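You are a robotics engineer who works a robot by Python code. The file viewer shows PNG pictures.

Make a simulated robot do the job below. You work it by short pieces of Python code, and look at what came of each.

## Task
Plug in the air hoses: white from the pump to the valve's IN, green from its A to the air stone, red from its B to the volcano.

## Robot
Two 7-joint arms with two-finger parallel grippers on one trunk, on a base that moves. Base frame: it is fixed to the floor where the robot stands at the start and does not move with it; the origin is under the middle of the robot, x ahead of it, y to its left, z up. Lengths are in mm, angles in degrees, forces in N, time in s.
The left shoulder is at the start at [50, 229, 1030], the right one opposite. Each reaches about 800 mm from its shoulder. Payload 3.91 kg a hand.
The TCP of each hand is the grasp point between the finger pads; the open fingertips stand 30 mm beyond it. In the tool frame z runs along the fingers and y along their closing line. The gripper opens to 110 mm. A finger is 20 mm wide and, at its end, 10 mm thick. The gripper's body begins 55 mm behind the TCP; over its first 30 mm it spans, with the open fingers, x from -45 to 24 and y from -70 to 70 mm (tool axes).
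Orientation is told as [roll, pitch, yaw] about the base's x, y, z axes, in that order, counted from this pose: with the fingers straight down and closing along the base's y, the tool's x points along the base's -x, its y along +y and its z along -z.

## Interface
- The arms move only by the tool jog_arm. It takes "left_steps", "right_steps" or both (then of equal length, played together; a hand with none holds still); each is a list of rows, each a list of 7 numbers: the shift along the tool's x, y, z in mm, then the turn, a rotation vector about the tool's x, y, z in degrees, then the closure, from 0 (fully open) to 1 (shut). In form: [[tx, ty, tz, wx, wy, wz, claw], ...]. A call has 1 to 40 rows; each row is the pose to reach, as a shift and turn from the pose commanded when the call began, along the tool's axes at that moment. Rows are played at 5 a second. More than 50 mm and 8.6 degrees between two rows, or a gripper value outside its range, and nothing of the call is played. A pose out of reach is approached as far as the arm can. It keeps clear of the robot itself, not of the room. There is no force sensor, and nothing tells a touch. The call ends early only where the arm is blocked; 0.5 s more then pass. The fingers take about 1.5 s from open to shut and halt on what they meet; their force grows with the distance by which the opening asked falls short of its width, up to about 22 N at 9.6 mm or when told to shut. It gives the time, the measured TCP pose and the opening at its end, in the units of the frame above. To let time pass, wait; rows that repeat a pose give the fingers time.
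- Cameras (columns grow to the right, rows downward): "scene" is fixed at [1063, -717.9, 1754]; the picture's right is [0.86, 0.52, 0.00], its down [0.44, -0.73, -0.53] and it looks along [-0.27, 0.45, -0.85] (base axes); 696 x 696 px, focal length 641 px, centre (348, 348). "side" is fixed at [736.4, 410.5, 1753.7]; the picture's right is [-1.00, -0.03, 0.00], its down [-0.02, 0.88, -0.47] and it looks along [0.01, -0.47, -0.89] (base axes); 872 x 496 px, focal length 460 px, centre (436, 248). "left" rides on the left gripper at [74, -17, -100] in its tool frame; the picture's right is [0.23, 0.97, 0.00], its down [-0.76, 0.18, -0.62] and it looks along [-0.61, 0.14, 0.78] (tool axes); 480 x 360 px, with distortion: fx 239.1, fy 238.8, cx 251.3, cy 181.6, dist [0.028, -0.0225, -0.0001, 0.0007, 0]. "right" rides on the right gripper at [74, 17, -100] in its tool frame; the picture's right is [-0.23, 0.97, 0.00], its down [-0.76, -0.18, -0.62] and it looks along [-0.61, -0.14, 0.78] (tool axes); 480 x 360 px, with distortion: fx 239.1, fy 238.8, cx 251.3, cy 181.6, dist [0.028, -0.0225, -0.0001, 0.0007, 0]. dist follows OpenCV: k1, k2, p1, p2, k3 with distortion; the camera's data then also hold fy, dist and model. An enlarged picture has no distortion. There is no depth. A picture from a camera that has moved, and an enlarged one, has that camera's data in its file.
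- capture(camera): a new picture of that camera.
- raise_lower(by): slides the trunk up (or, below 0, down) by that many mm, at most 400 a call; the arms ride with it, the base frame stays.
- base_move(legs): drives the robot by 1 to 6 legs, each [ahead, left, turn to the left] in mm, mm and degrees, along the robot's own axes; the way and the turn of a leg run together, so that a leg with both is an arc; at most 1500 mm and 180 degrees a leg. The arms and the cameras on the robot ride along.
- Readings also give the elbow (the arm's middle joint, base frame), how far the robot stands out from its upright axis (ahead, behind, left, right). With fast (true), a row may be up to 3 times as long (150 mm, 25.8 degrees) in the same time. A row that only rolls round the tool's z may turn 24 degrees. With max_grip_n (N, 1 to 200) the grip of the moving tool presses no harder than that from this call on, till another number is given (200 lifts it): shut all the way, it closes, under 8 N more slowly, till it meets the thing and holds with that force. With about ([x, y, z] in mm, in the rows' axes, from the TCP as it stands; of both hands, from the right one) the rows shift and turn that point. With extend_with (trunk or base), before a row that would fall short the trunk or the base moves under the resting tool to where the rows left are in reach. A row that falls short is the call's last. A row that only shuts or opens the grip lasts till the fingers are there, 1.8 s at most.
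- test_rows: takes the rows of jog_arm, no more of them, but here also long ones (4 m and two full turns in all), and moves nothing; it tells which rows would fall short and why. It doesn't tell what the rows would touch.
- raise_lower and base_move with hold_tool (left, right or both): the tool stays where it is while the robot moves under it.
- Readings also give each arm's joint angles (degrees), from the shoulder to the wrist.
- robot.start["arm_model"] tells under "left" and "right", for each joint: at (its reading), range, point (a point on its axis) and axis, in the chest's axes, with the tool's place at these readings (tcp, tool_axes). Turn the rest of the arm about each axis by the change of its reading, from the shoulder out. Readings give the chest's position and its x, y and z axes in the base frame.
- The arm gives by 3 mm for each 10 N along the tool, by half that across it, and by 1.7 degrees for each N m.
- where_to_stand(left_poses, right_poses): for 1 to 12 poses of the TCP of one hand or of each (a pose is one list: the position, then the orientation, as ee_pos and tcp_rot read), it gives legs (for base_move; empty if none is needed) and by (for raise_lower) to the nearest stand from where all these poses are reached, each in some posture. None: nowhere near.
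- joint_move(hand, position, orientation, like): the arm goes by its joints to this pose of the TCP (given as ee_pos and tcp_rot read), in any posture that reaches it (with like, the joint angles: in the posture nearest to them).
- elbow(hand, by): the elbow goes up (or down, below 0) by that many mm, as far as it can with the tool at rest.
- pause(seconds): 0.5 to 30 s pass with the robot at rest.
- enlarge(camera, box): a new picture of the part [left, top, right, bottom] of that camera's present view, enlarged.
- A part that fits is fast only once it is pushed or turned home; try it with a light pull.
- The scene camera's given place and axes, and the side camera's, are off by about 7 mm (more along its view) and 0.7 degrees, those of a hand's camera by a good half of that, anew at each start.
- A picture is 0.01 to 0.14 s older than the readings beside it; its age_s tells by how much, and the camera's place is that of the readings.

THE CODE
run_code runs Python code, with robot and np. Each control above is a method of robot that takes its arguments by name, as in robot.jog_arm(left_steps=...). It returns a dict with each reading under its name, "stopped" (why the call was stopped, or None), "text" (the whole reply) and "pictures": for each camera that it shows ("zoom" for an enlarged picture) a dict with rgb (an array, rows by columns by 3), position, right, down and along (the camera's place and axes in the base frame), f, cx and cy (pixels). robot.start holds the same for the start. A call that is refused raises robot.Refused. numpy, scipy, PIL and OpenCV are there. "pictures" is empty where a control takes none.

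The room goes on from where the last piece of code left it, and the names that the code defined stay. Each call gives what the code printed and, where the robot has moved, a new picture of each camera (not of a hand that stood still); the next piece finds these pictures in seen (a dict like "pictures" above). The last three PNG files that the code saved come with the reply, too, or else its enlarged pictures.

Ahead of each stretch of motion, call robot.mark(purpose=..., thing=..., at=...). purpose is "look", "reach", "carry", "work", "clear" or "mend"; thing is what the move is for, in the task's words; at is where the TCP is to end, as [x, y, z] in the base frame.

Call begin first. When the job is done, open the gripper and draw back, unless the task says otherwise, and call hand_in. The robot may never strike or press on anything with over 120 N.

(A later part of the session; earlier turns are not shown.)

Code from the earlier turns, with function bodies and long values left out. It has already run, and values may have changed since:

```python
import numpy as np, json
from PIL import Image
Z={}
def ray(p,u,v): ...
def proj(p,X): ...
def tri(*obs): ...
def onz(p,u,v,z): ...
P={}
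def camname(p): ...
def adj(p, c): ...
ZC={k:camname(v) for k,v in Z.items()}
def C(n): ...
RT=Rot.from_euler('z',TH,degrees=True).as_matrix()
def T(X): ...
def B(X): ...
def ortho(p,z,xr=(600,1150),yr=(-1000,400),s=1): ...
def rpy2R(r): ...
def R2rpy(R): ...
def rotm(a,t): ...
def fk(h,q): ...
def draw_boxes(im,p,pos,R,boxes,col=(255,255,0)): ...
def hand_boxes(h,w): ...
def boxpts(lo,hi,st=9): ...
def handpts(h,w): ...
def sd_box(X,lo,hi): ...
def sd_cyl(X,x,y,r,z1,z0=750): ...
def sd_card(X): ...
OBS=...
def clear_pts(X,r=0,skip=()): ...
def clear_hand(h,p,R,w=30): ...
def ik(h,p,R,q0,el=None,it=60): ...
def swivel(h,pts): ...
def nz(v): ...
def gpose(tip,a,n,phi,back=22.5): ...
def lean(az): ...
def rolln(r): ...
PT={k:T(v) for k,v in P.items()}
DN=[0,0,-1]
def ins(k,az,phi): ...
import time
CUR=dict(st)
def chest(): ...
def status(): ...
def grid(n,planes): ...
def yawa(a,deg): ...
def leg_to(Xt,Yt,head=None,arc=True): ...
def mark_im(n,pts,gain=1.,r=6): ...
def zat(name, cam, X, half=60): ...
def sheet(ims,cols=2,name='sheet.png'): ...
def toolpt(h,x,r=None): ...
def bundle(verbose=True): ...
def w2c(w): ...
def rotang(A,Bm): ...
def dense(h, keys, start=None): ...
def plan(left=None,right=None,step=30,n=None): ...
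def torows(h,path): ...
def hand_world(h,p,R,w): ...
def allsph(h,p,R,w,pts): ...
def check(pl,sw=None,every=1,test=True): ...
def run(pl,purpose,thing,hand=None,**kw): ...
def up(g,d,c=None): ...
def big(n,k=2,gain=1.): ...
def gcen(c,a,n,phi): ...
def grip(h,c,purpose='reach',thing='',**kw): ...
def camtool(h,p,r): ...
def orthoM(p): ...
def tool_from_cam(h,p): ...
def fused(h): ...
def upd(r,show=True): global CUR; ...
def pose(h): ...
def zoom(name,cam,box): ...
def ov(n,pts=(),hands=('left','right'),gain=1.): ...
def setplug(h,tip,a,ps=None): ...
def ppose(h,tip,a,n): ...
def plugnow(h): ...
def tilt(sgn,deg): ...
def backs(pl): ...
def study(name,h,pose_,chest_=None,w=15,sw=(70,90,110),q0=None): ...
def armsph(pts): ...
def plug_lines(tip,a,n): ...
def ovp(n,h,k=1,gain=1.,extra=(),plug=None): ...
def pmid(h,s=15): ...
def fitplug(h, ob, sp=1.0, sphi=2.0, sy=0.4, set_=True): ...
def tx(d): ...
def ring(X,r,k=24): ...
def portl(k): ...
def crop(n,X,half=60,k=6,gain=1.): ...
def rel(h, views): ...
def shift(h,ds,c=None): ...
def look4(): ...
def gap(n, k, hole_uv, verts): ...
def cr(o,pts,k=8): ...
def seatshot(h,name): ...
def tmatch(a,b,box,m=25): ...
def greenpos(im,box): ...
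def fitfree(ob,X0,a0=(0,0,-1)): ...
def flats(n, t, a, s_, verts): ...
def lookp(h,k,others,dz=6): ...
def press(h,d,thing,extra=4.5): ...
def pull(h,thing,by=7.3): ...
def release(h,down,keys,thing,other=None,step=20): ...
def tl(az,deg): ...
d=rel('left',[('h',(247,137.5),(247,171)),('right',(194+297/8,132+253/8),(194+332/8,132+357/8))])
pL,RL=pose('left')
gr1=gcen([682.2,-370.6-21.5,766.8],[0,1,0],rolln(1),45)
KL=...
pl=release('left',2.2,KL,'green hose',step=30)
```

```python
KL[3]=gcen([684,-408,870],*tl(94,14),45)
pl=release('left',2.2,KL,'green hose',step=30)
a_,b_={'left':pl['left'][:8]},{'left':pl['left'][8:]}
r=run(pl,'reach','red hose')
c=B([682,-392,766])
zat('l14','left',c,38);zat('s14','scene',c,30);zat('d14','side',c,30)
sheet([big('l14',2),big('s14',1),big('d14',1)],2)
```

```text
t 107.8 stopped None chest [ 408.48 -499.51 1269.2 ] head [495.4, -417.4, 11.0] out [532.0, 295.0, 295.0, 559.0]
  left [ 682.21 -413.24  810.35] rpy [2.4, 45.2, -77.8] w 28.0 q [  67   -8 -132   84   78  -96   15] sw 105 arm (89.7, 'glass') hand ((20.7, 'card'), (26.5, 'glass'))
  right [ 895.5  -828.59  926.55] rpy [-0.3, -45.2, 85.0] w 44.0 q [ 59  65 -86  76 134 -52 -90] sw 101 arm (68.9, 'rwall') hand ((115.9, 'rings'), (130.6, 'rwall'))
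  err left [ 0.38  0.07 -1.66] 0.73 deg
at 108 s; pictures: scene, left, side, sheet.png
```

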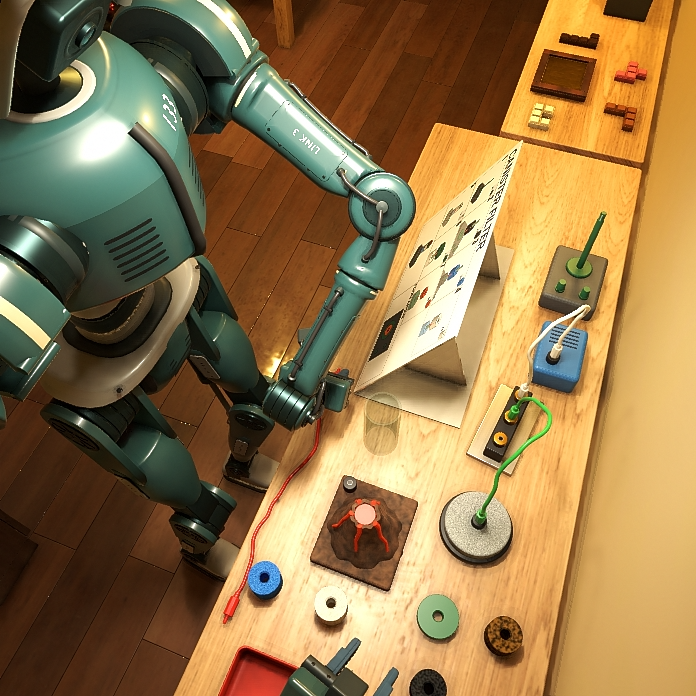

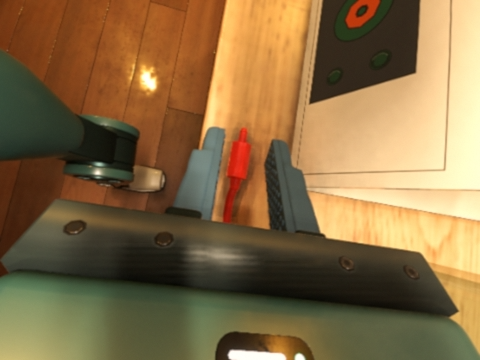

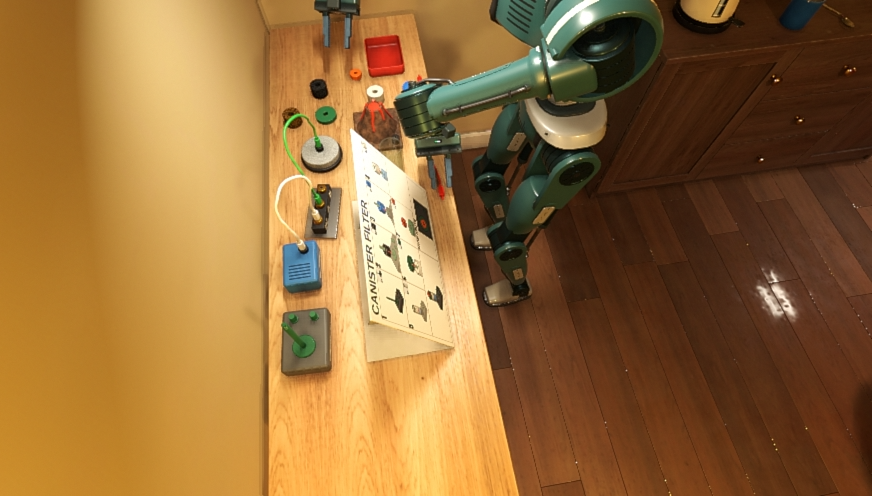

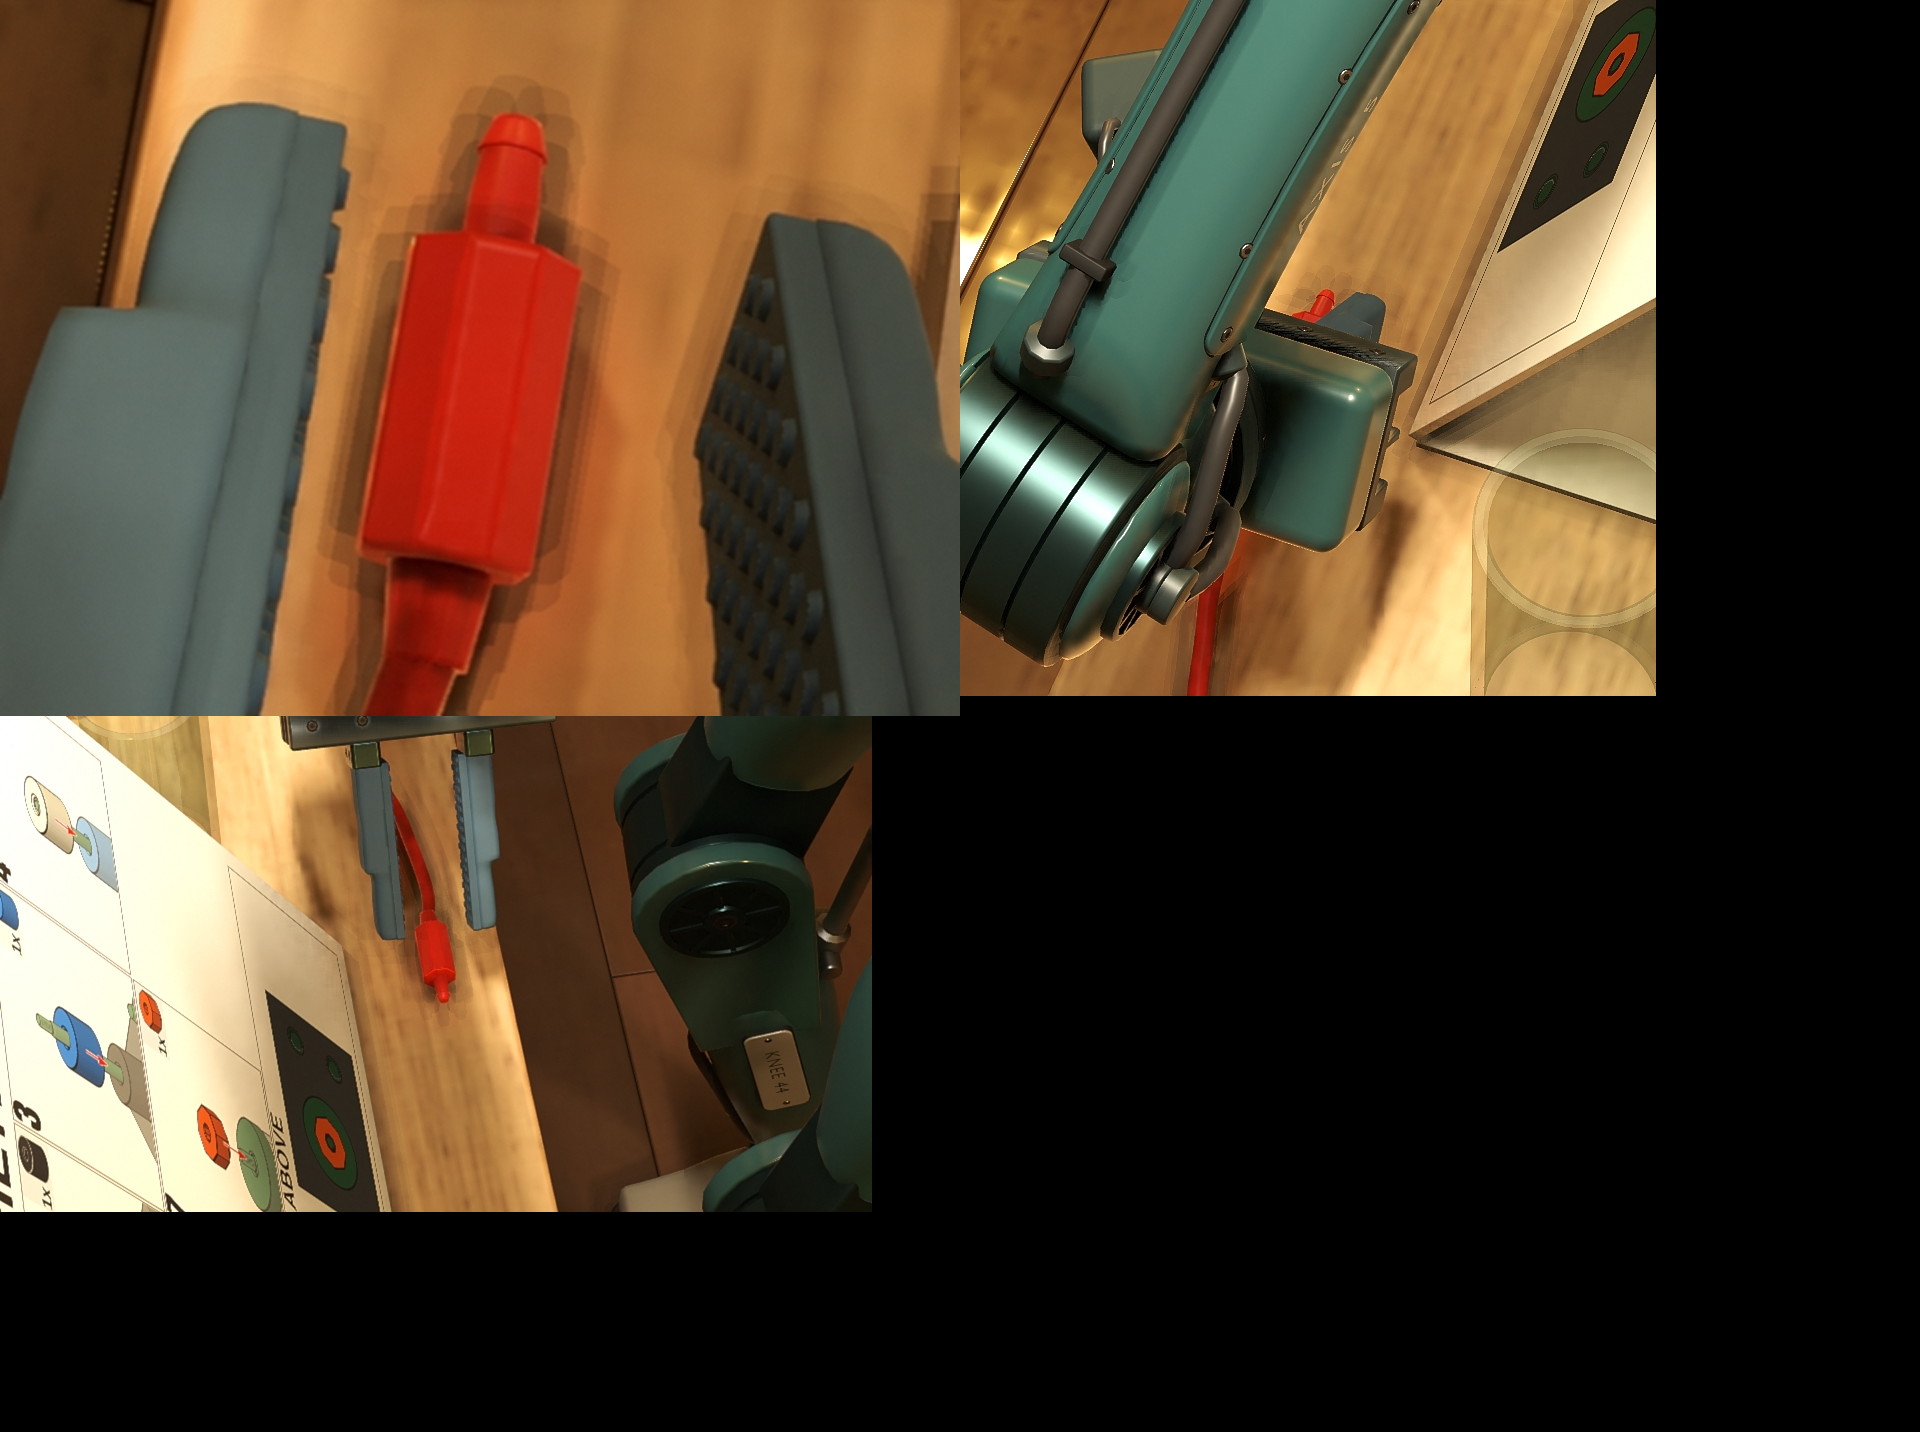

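```python
bb=T(onz(C('l14'),256,78,766.2));b=T(onz(C('l14'),212,330,766.2));print(bb,b,T(tri((C('l14'),256,78),(C('d14'),443,279),(C('s14'),364,303))[0]))
ar=nz([bb[0]-b[0],bb[1]-b[1],0]);tipr=bb+2.8*ar
gr1=gcen(tipr-21.5*ar+[0,0,.7],ar,rolln(1),45)
pl=plan(left=[gr1],n=4);pl['left']+=[(*gr1,w2c(16)),(*gr1,1.),(*gr1,1.),(*gr1,1.)]
r=run(pl,'reach','red hose')
setplug('left',tipr,ar)
zat('l15','left',pmid('left',20),34);zat('d14','side',c,30)
sheet([ovp('l15','left',2),ovp('d14','left')],2)
```

```text
[ 682.35 -375.06  766.2 ] [ 682.22 -417.18  766.2 ] [ 681.88 -375.58  766.34]
t 110.3 stopped None chest [ 408.38 -499.5  1269.3 ] head [495.4, -417.4, 11.0] out [532.0, 295.0, 295.0, 559.0]
  left [ 682.31 -415.04  788.69] rpy [0.8, 44.7, -79.4] w 12.9 q [  62   -7 -131   79   74  -96   12] sw 100 arm (77.1, 'glass') hand ((1.2, 'table'), (26.3, 'glass'))
  right [ 895.45 -828.53  926.7 ] rpy [-0.3, -45.2, 85.0] w 44.0 q [ 59  65 -86  76 134 -52 -90] sw 101 arm (68.9, 'rwall') hand ((116.0, 'rings'), (130.7, 'rwall'))
  err left [ 0.45 -0.07  0.58] 0.49 deg
left plug in tool (array([14.52, -0.38, 46.09]), array([ 0.71, -0.  ,  0.7 ])) phi 45.22040496171197
at 110 s; pictures: scene, left, side, sheet.png
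```

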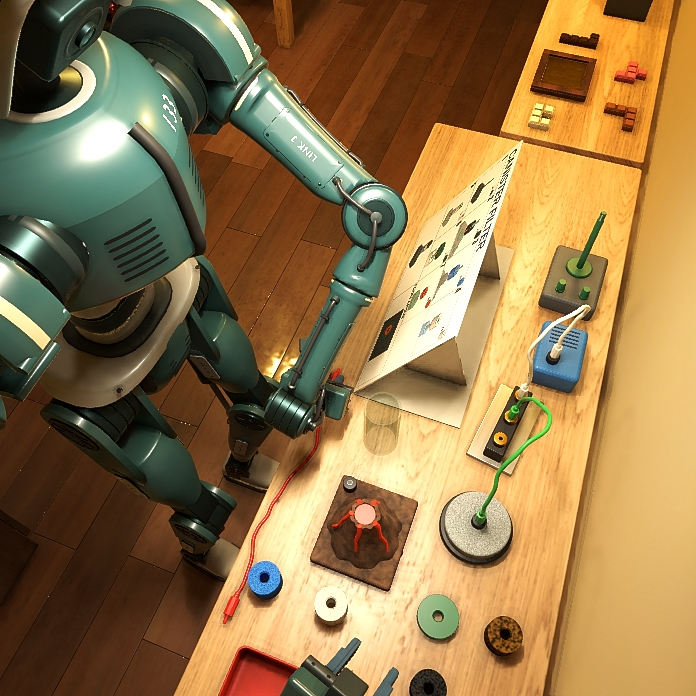

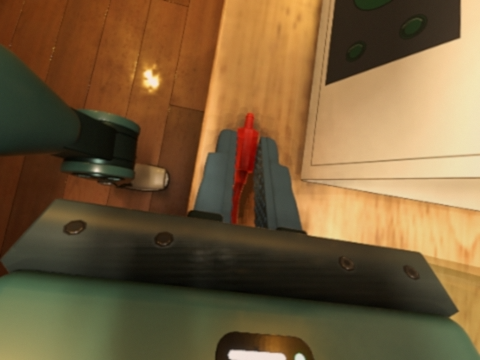

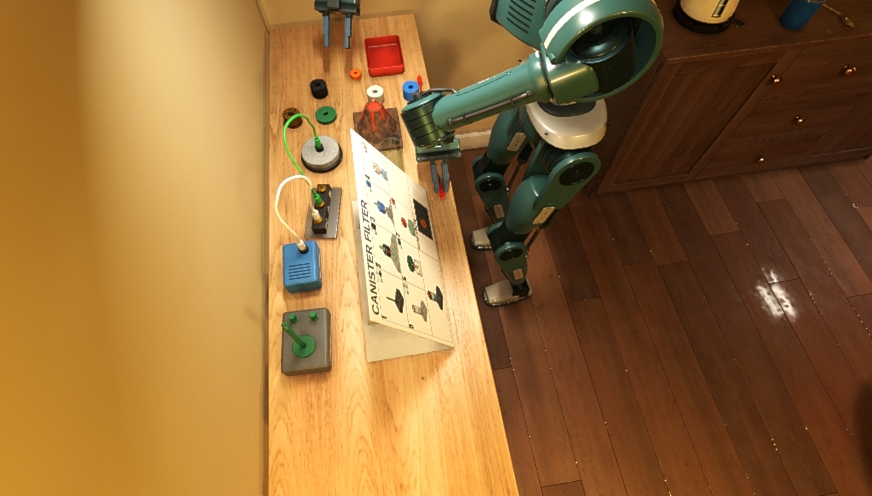

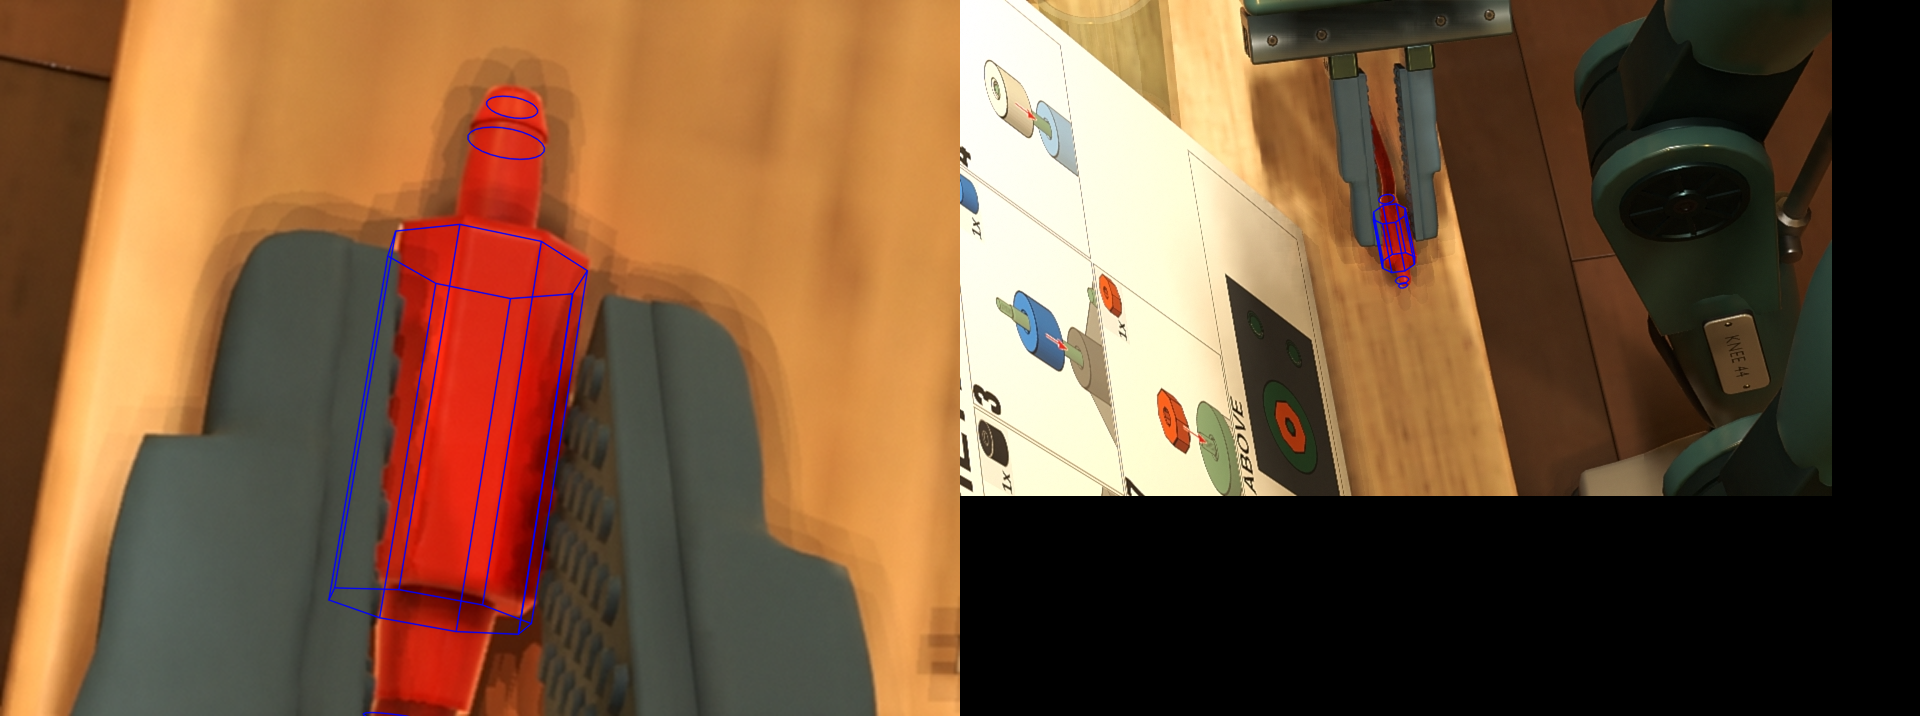

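```python
fitplug('left',[('l15',2.8,509/2,134/2,.15)],sp=.7)
KL=[ppose('left',[678,-376,805],*tl(90,12)),ppose('left',[670,-420,895],*tl(90,38)),ppose('left',[668,-520,1000],*tl(90,54)),ppose('left',[675,-565,1100],*tl(90,58)),
    ppose('left',[720,-525,1205],*tl(97,58)),ppose('left',[835,-385,1215],*tl(110,58))]
pl=plan(left=KL,step=27);check(pl,every=2)
```

```text
left [15.25 -0.34 46.14] [ 0.72 -0.01  0.7 ] phi 45.8 res [-0.24 -0.36  0.31  0.76  0.36  0.05  0.19]
 0 | l [ 682 -415  790] e0 sw100 q[-130   80   73  -96   12] fin(2.8, table) body(26.5, glass) arm(77.6, glass) | L-R 269
 2 | l [ 681 -414  805] e0 sw100 q[-129   86   73  -94   14] fin(16.3, table) body(27.7, glass) arm(87.8, glass) | L-R 279
 4 | l [ 678 -413  833] e0 sw99 q[-126   98   72  -91   16] fin(40.3, card) body(30.1, glass) arm(110.2, card) | L-R 303
 6 | l [ 674 -419  878] e0 sw98 q[-121  112   71  -86   18] fin(66.6, card) body(55.3, glass) arm(130.9, card) | L-R 285
 8 | l [ 671 -436  929] e0 sw96 q[-114  123   70  -81   19] fin(86.2, glass) body(104.1, card) arm(157.9, card) | L-R 268
10 | l [ 669 -461  972] e0 sw94 q[-108  127   74  -79   19] fin(102.7, glass) body(128.8, card) arm(174.8, card) | L-R 251
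12 | l [ 668 -498 1011] e0 sw92 q[-101  127   78  -78   21] fin(131.4, glass) body(157.1, card) arm(185.6, card) | L-R 227
14 | l [ 668 -530 1053] e0 sw91 q[-95 126  82 -78  22] fin(170.8, glass) body(186.4, card) arm(198.1, card) | L-R 211
16 | l [ 670 -556 1101] e0 sw90 q[-88 123  88 -80  22] fin(218.0, glass) body(220.2, card) arm(218.2, card) | L-R 185
18 | l [ 675 -569 1149] e0 sw90 q[-82 120  95 -82  20] fin(255.3, card) body(252.6, card) arm(239.8, card) | L-R 169
20 | l [ 689 -558 1205] e0 sw90 q[-75 116 102 -87  20] fin(265.1, card) body(281.9, card) arm(267.2, card) | L-R 179
22 | l [ 713 -536 1249] e0 sw89 q[-71 112 108 -92  17] fin(267.8, card) body(302.4, card) arm(285.0, card) | L-R 213
24 | l [ 739 -510 1257] e0 sw87 q[-71 111 108 -94  14] fin(249.9, card) body(295.8, card) arm(285.4, card) | L-R 249
26 | l [ 769 -474 1261] e0 sw84 q[-70 110 108 -96  11] fin(228.4, card) body(288.1, card) arm(283.9, card) | L-R 294
28 | l [ 800 -435 1263] e0 sw82 q[-70 107 107 -97   6] fin(213.3, card) body(268.7, wall) arm(283.3, card) | L-R 342
30 | l [ 823 -406 1263] e0 sw80 q[-70 104 106 -99   2] fin(208.3, card) body(246.3, wall) arm(281.6, wall) | L-R 348
32 | l [ 835 -390 1263] e0 sw80 q[-70 103 106 -99  -1] fin(206.9, card) body(234.5, wall) arm(270.5, wall) | L-R 348
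33 | l [ 836 -388 1263] e0 sw80 q[-70 103 105 -99  -1] fin(206.7, card) body(233.0, wall) arm(269.1, wall) | L-R 348
every row is in reach
at 110 s; pictures: scene, side
```

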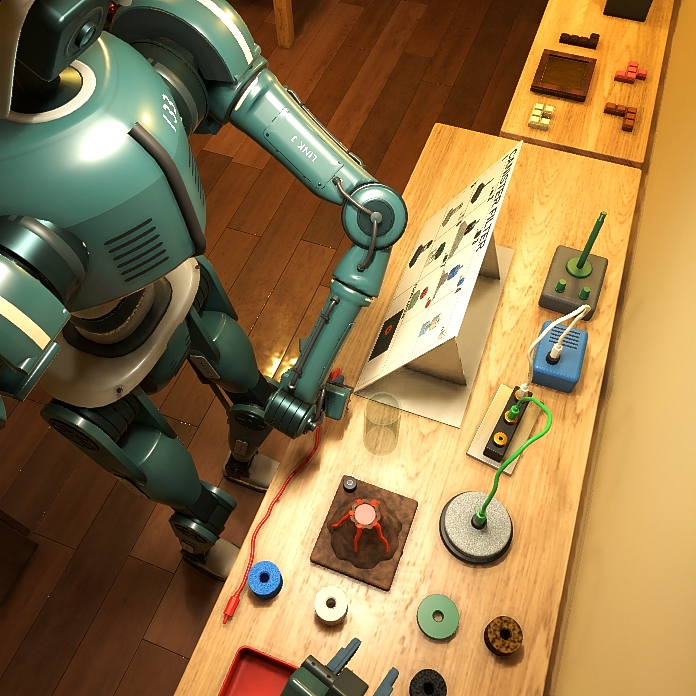

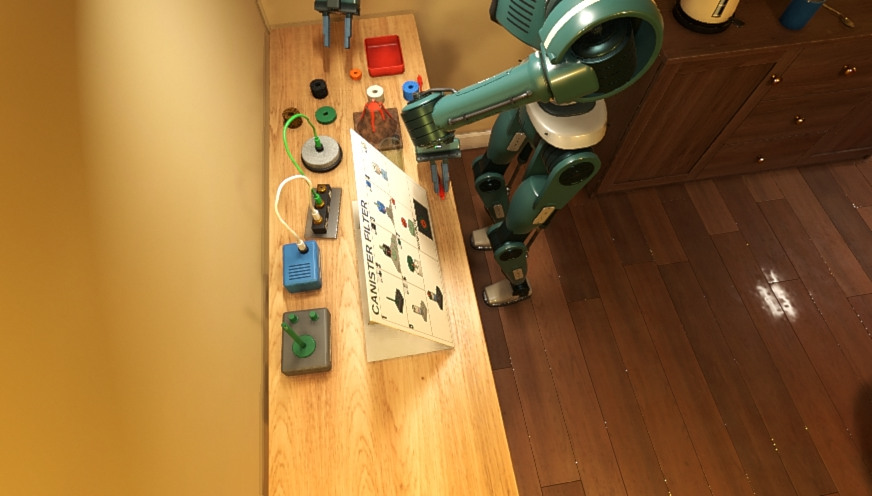

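```python
r=run(pl,'carry','red hose')
Xh=B([888,-531,955])
def redpos(im,box):
    x0,y0,x1,y1=map(int,box);a=im[y0:y1,x0:x1].astype(float);m=(a[...,0]>a[...,1]*3)&(a[...,0]>90)
    ys,xs=np.nonzero(m);return (round(xs.mean()+x0,2),round(ys.mean()+y0,2),len(xs)) if len(xs) else None
u=proj(C('S0'),Xh);print(u)
for i in range(6):
    rr=robot.capture(camera='scene');print(redpos(rr['pictures']['scene']['rgb'],(u[0]-30,u[1]-25,u[0]+30,u[1]+30)));time.sleep(.25)
upd(CUR,False)
zat('s16','scene',Xh,30);zat('d16','side',Xh,30);zat('r16','right',Xh,30);zat('l16','left',Xh,30)
sheet([big('s16',1),big('d16',1),big('r16',2,1.3),big('l16',2)],2)
```

```text
t 117.6 stopped None chest [ 407.87 -499.5  1271.1 ] head [495.4, -417.4, 11.0] out [532.0, 295.0, 469.0, 559.0]
  left [ 835.24 -388.57 1264.61] rpy [0.3, -14.0, -60.4] w 12.9 q [ 100   37  -69  103  105 -100   -1] sw 78 arm (271.2, 'wall') hand ((208.1, 'card'), (234.3, 'wall'))
  right [ 895.49 -828.59  926.7 ] rpy [-0.3, -45.2, 85.0] w 44.0 q [ 59  65 -86  76 135 -52 -91] sw 101 arm (69.1, 'rwall') hand ((116.0, 'rings'), (130.6, 'rwall'))
  err left [-1.18 -0.07  1.16] 0.10 deg
[435.6  440.02]
(np.float64(411.86), np.float64(437.38), 176)
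(np.float64(413.55), np.float64(444.01), 225)
(np.float64(416.3), np.float64(444.86), 256)
(np.float64(419.28), np.float64(443.79), 247)
(np.float64(421.91), np.float64(443.19), 243)
(np.float64(423.88), np.float64(442.71), 230)
at 120 s; pictures: scene, left, side, sheet.png
```

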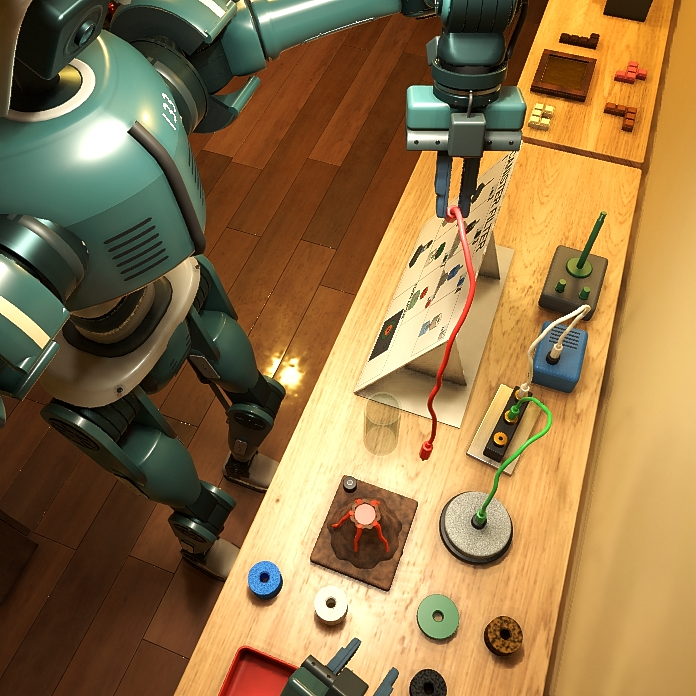

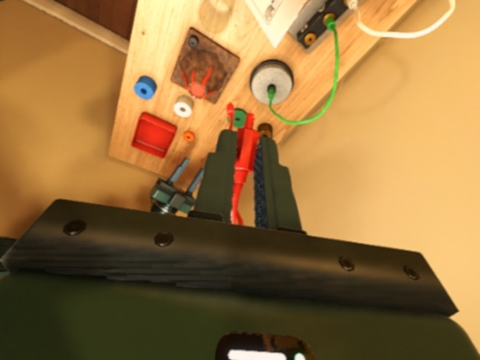

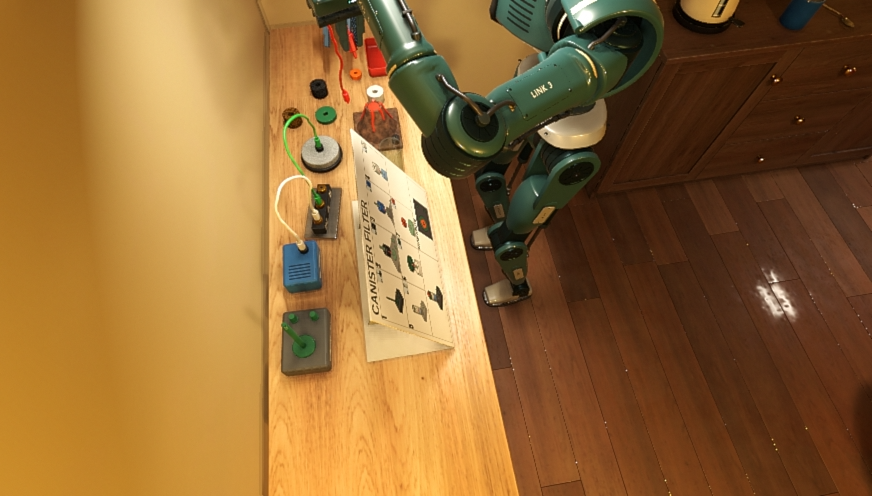

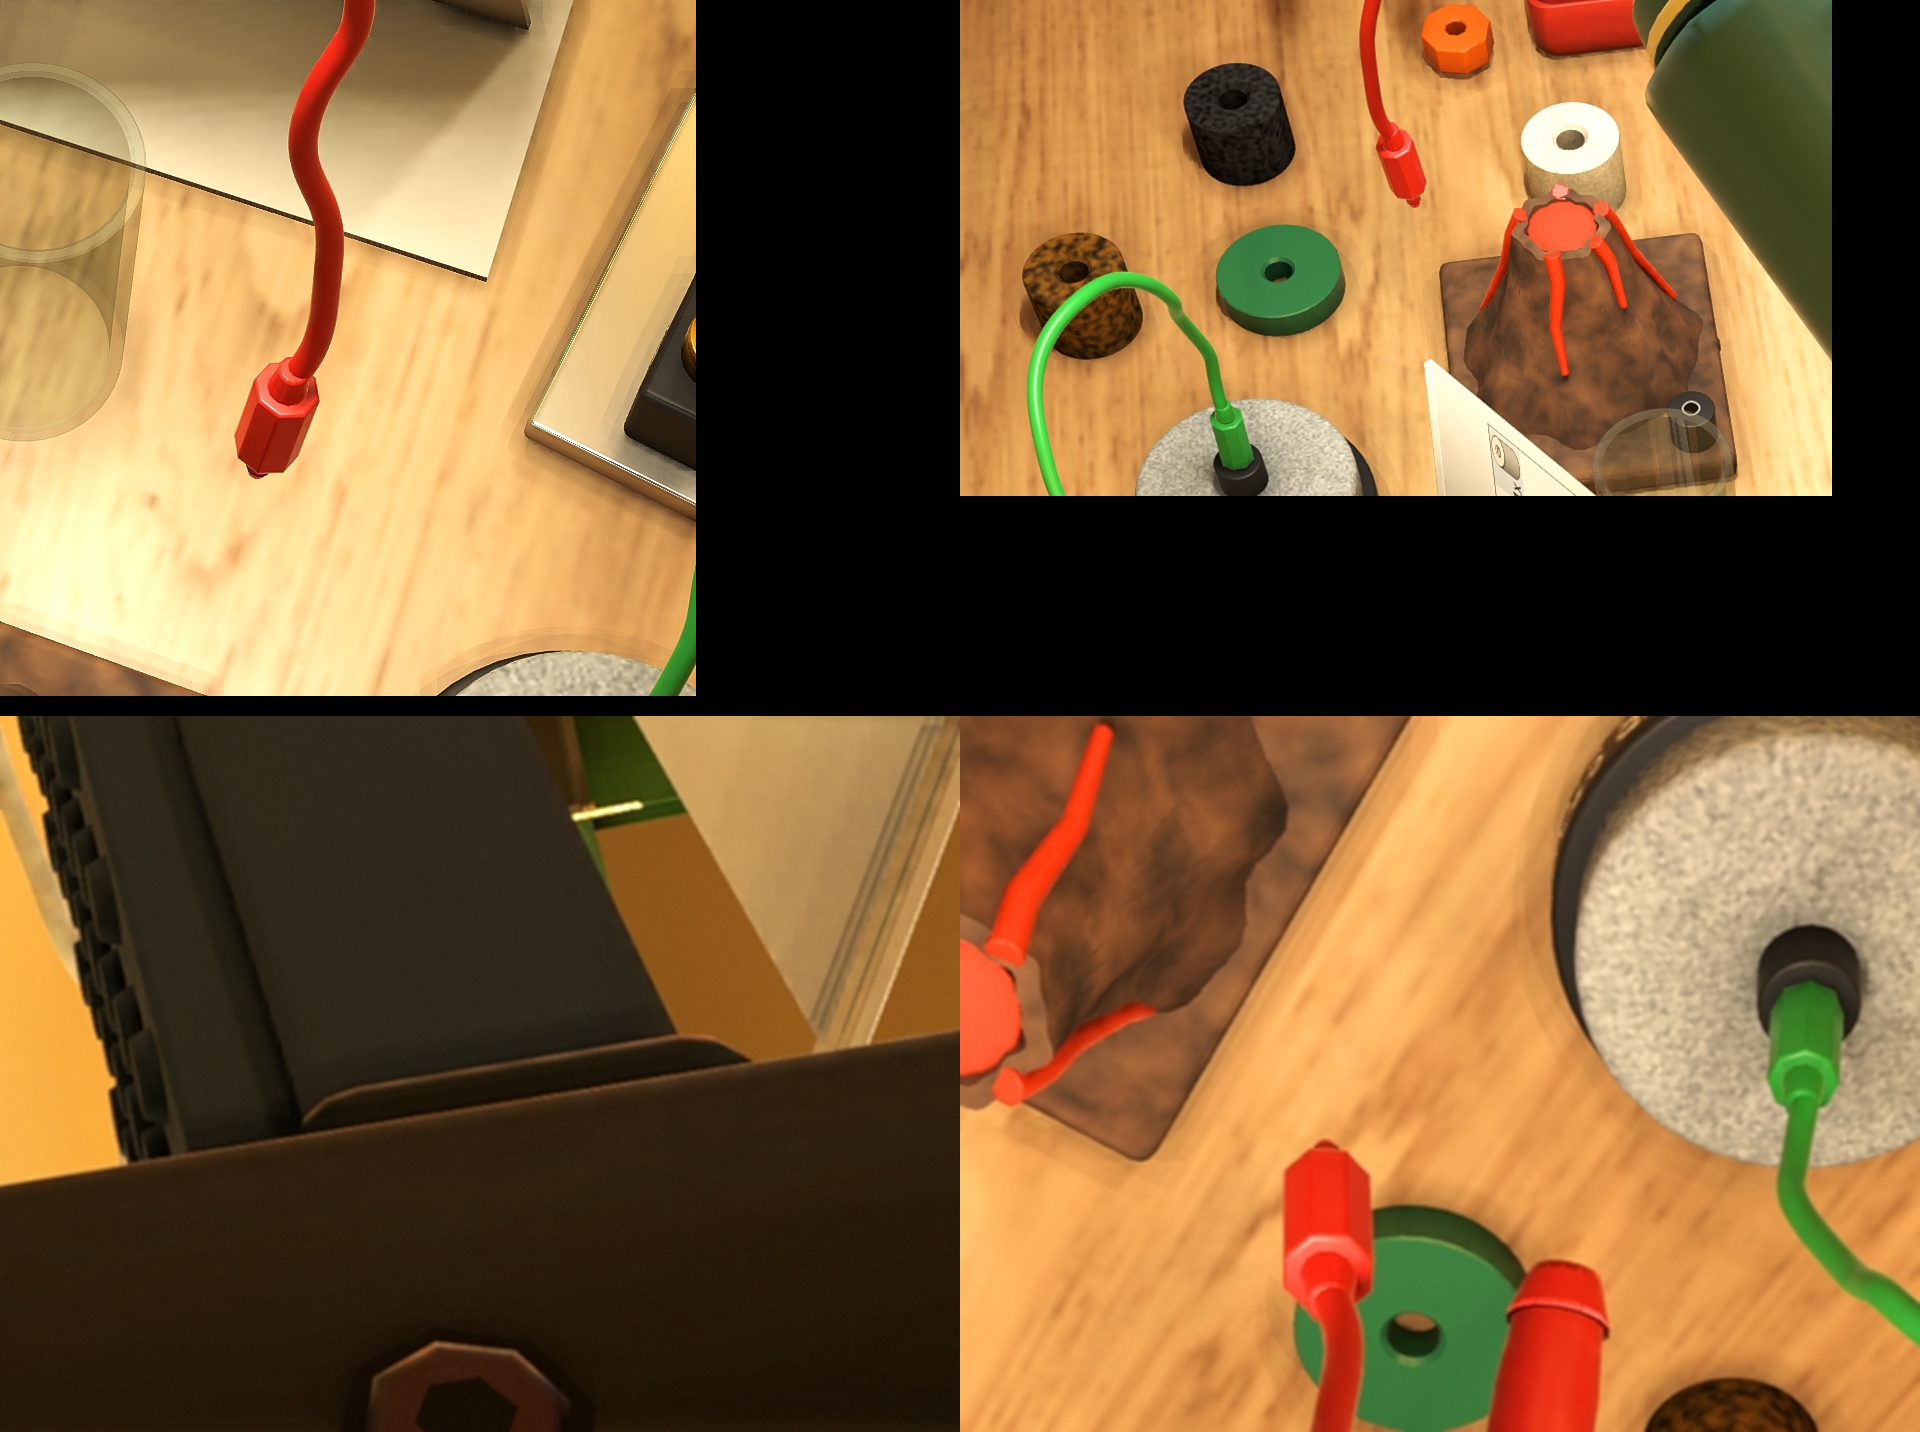

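```python
for i in range(10):
    rr=robot.capture(camera='scene');print(redpos(rr['pictures']['scene']['rgb'],(405,435,470,475)),rr['text'][:40].replace('\n',' '));time.sleep(.3)
```

```text
(np.float64(437.03), np.float64(445.23), 119) taken
(np.float64(437.07), np.float64(445.16), 116) taken
(np.float64(437.03), np.float64(445.23), 119) taken
(np.float64(437.03), np.float64(445.24), 117) taken
(np.float64(437.05), np.float64(445.15), 118) taken
(np.float64(437.0), np.float64(445.25), 118) taken
(np.float64(437.0), np.float64(445.25), 118) taken
(np.float64(437.01), np.float64(445.26), 116) taken
(np.float64(437.01), np.float64(445.31), 118) taken
(np.float64(437.03), np.float64(445.17), 117) taken
at 122 s; pictures: none, as the robot has not moved
```

```python
upd(CUR,False)
zat('s16','scene',Xh,30);zat('d16','side',Xh,30);zat('l16','left',Xh,30)
sheet([crop('s16',Xh,75,5),crop('d16',Xh,75,5),crop('l16',Xh,75,5)],3)
zoom('tmp','scene',[200,450,400,650]);Image.fromarray(Z['tmp']['rgb']).save('t.png')
```

```text
s16 origin 271 273 k 5
d16 origin 360 175 k 5
l16 origin 170 99 k 5
at 122 s; pictures: t.png
```

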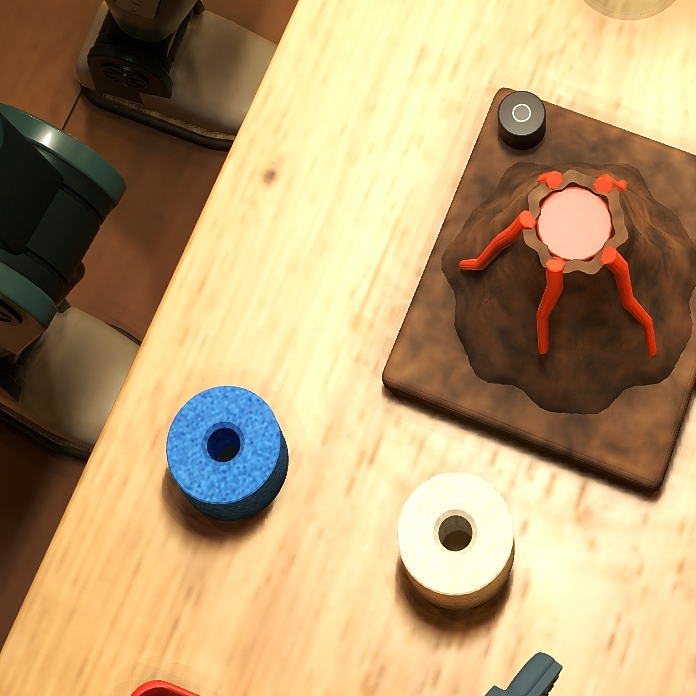

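View /workdir/runs/start0/sheet.png

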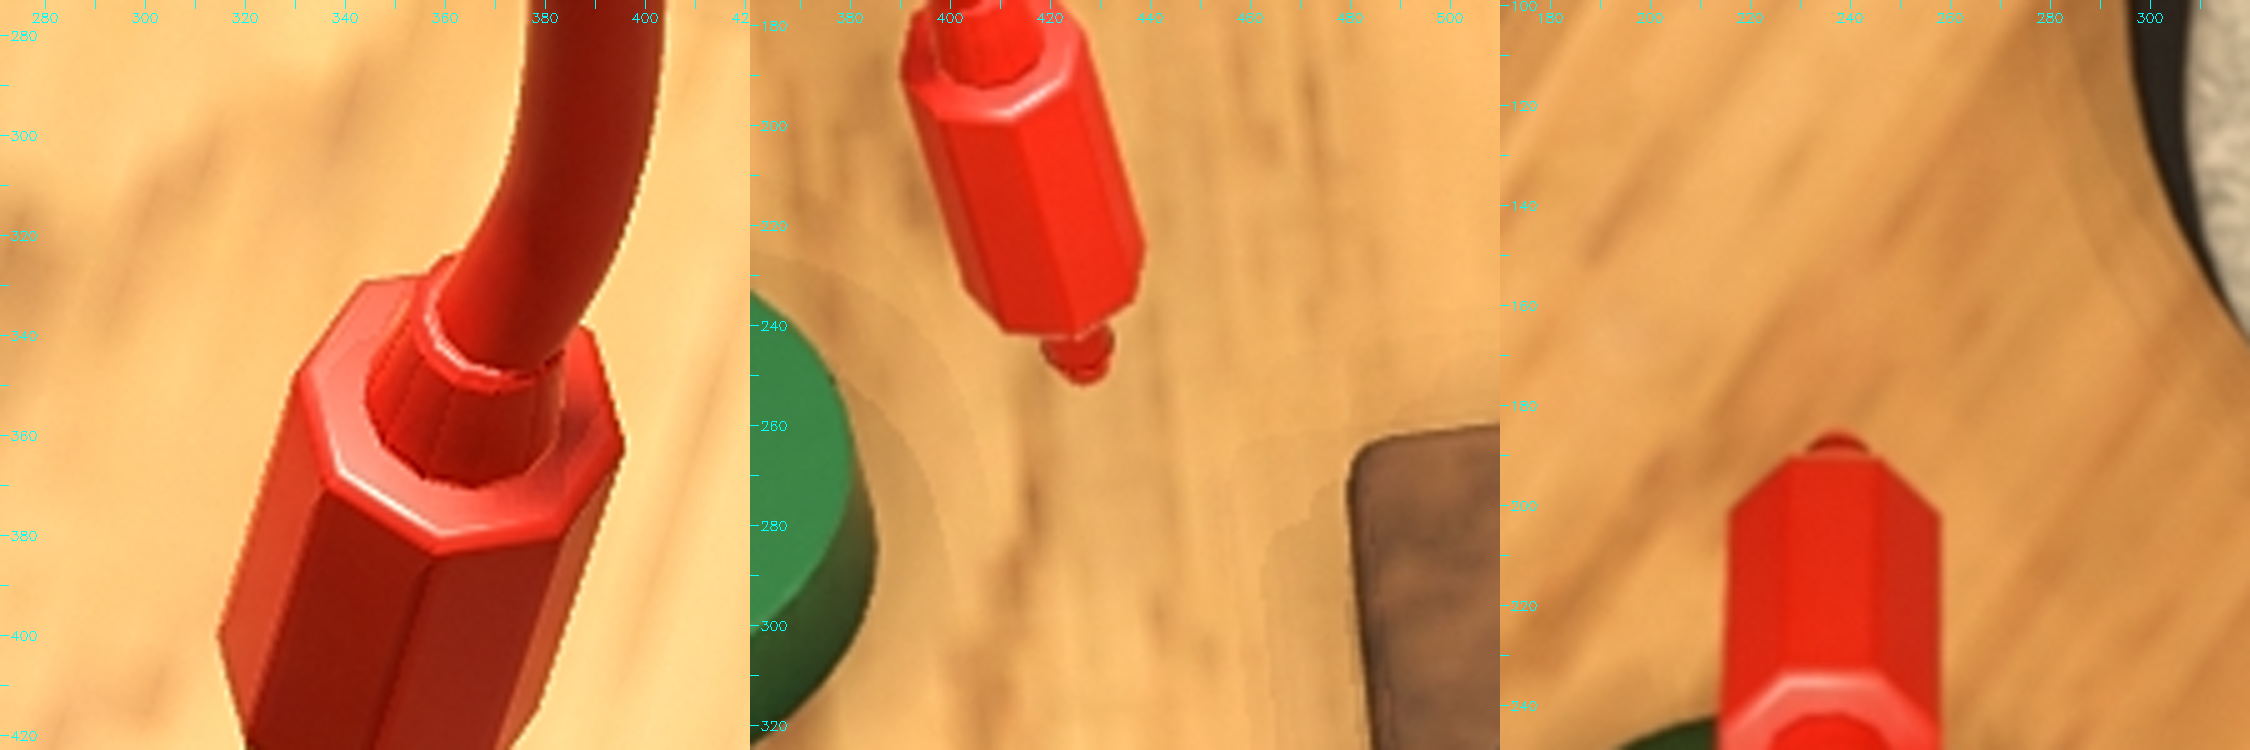

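```python
tr,ar=fitfree([('s16',38,363,355.4,.4),('s16',12,346.4,406.6,.6),('d16',38,408.4,185.4,.5),('d16',12,421.1,228.8,.5),('d16',2.8,425.6,243.6,.5),('l16',12,237.1,209.6,1),('l16',38,236.6,253.4,1)],[888,-531,930])
print(flats('s16',tr,ar,38,cr((271,273),[(362,281),(296,378),(326,490),(438,556),(560,540),(626,448),(592,332)],5)))
# green arch for clearance
Z['Sn']=robot.capture(camera='scene')['pictures']['scene'];ZC['Sn']='scene';Z['Dn']=robot.capture(camera='side')['pictures']['side'];ZC['Dn']='side'
from scipy import ndimage as ndi
def mask(n,col):
    a=Z[n]['rgb'].astype(float)
    return (a[...,1]>a[...,0]*1.15)&(a[...,1]>a[...,2]*1.3)&(a[...,1]>70) if col=='g' else (a[...,0]>a[...,1]*2.2)&(a[...,0]>90)
zoom('sg','scene',[440,370,600,530]);zoom('dg','side',[240,100,390,215])
def carve(col,ns,lo,hi,st_=3):
    G=np.stack(np.meshgrid(*[np.arange(l,h,st_) for l,h in zip(lo,hi)],indexing='ij'),-1).reshape(-1,3).astype(float);ok=np.ones(len(G),bool)
    for n in ns:
        p=C(n);d=G@RT.T-p['position'];zz=d@p['along'];u=(p['cx']+p['f']*(d@p['right'])/zz).astype(int);v=(p['cy']+p['f']*(d@p['down'])/zz).astype(int)
        m=mask(n,col);ins_=(u>=0)&(v>=0)&(u<m.shape[1])&(v<m.shape[0]);ok&=ins_;ok[ins_]&=m[v[ins_],u[ins_]]
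    return G[ok]
GH=carve('g',['sg','dg'],(930,-620,830),(1125,-330,1040))
for y in range(-620,-330,20):
    s_=GH[(GH[:,1]>=y)&(GH[:,1]<y+20)]
    if len(s_): print(y,len(s_),s_.min(0),s_.max(0))
```

```text
tip [ 892.49 -545.61  941.38] axis [-0.01 -0.09 -1.  ] res [-0.    0.58 -0.48  0.33  0.97  0.23 -0.71  0.3   0.07  0.21  0.42 -0.04 -0.11 -0.41 -0.18]
edge azimuths mod 45 [31.7 30.1 31.9 30.  30.  30.9]
-14.248514476053641
-600 23 [ 981. -584.  845.] [ 984. -581.  872.]
-580 213 [ 975. -578.  830.] [ 987. -563.  893.]
-560 204 [ 975. -560.  830.] [ 987. -542.  938.]
-540 54 [ 978. -539.  920.] [ 993. -521.  968.]
-520 35 [ 993. -518.  965.] [1005. -503.  983.]
-500 65 [ 969. -500.  974.] [1020. -482. 1007.]
-480 180 [ 969. -479.  944.] [1026. -461. 1025.]
-460 310 [ 999. -458.  839.] [1029. -443. 1013.]
-440 77 [1014. -440.  851.] [1026. -422.  962.]
-420 52 [1002. -419.  911.] [1017. -401.  941.]
-400 128 [ 981. -398.  830.] [1005. -383.  914.]
-380 79 [ 981. -380.  830.] [ 993. -371.  872.]
at 122 s; pictures: 446_zoom.png, 447_zoom.png
```

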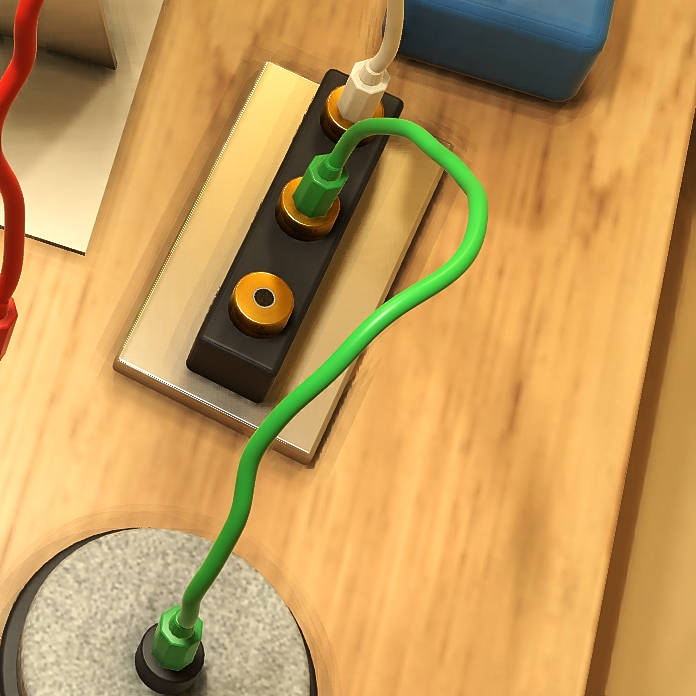

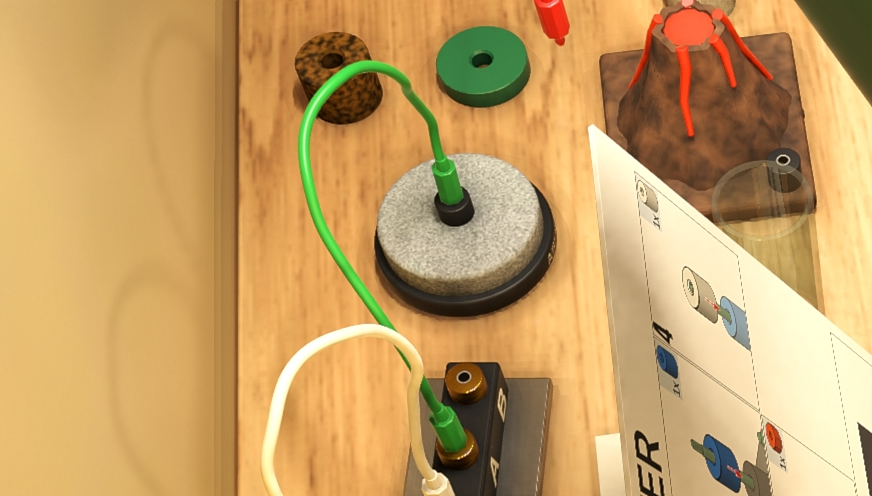

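```python
gpts=np.array([(982,-564,830),(981,-565,880),(981,-550,920),(988,-528,960),(1000,-510,980),(1020,-478,1000),(1025,-445,980),(1010,-410,930),(995,-390,890),(986,-382,850)],float)
gd=np.vstack([np.linspace(a,b,8) for a,b in zip(gpts,gpts[1:])])
OBS['ghose']=lambda X:np.linalg.norm(X[:,None]-gd[None],axis=2).min(1)-5
n_=np.array(lean(-148));n_=nz(n_-ar*(ar@n_))
gh=gpose(tr-2.5*n_,ar,n_,45,21.5)
pre=(gh[0]+26*n_,gh[1],w2c(38))
pl=plan(right=[(*gcen([862,-660,965],DN,lean(-130),45),w2c(42)),pre,(*gh,w2c(30))],step=24);check(pl,every=2)
for az in(-130,-140,-148): study('B%d'%az,'right',gpose(PT['B']-[0,0,12],DN,lean(az),45,21.5),None,15,(70,90,110),q0=[52,0,-96,70,40,-39,20])
```

```text
0 | r [ 894 -826  928] e0 sw102 q[-86  77 134 -51 -90] fin(116.2, rings) body(133.4, rwall) arm(68.4, rwall) | L-R 348
 2 | r [ 883 -806  941] e0 sw102 q[-87  86 131 -45 -82] fin(121.1, rings) body(150.7, tray) arm(60.8, rwall) | L-R 348
 4 | r [ 867 -770  961] e0 sw102 q[-91 100 121 -34 -63] fin(116.9, volc) body(171.0, tray) arm(54.6, rwall) | L-R 348
 6 | r [ 855 -731  977] e0 sw101 q[-98 110 101 -26 -36] fin(101.7, volc) body(173.4, volc) arm(56.0, rwall) | L-R 348
 8 | r [ 849 -692  985] e0 sw100 q[-101  118   70  -25    1] fin(97.5, volc) body(161.7, volc) arm(64.8, rwall) | L-R 333
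10 | r [ 849 -649  986] e0 sw94 q[-95 122  44 -35  32] fin(97.4, volc) body(151.9, volc) arm(80.1, rwall) | L-R 294
12 | r [ 851 -602  987] e0 sw86 q[-91 123  32 -50  48] fin(102.8, volc) body(149.8, volc) arm(111.4, rwall) | L-R 248
14 | r [ 855 -566  987] e0 sw81 q[-89 121  27 -63  58] fin(95.5, glass) body(130.6, card) arm(149.4, rwall) | L-R 211
16 | r [ 874 -553  985] e0 sw80 q[-89 117  28 -63  57] fin(77.2, ghose) body(111.2, card) arm(163.5, rwall) | L-R 195
17 | r [ 877 -552  985] e0 sw80 q[-89 116  29 -62  56] fin(74.2, ghose) body(108.8, card) arm(165.1, rwall) | L-R 193
every row is in reach
B-130 right [ 407.87 -499.5  1271.1 ] hand ((2.3, 'valve'), (15.7, 'ghose'))
   sw 70 err 0.0 [ 51  11 -83  62  49 -27  10] elbow [ 703 -765 1081] (67.8, 'ghose')
   sw 90 err 0.0 [  62   10 -102   62   51  -19   26] elbow [ 730 -763 1121] (67.8, 'ghose')
   sw 110 err 0.0 [  71    7 -121   62   41  -12   54] elbow [ 750 -745 1161] (67.8, 'ghose')
B-140 right [ 407.87 -499.5  1271.1 ] hand ((2.3, 'valve'), (23.1, 'glass'))
   sw 70 err 0.0 [ 51  10 -85  65  29 -32  37] elbow [ 702 -761 1079] (76.1, 'glass')
   sw 90 err 0.0 [  62    9 -104   65   29  -26   56] elbow [ 730 -756 1121] (76.1, 'glass')
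   sw 110 err 0.0 [  72    5 -122   65   24  -22   80] elbow [ 751 -736 1163] (76.1, 'glass')
B-148 right [ 407.87 -499.5  1271.1 ] hand ((2.3, 'valve'), (-0.9, 'glass'))
   sw 70 err 0.0 [ 51   8 -87  66  19 -37  53] elbow [ 702 -752 1079] (61.7, 'card')
   sw 90 err 0.0 [  62    7 -106   66   21  -34   70] elbow [ 731 -746 1121] (61.7, 'card')
   sw 110 err 0.0 [  72    3 -123   66   21  -30   90] elbow [ 751 -724 1164] (61.7, 'card')
at 122 s; pictures: scene, side
```

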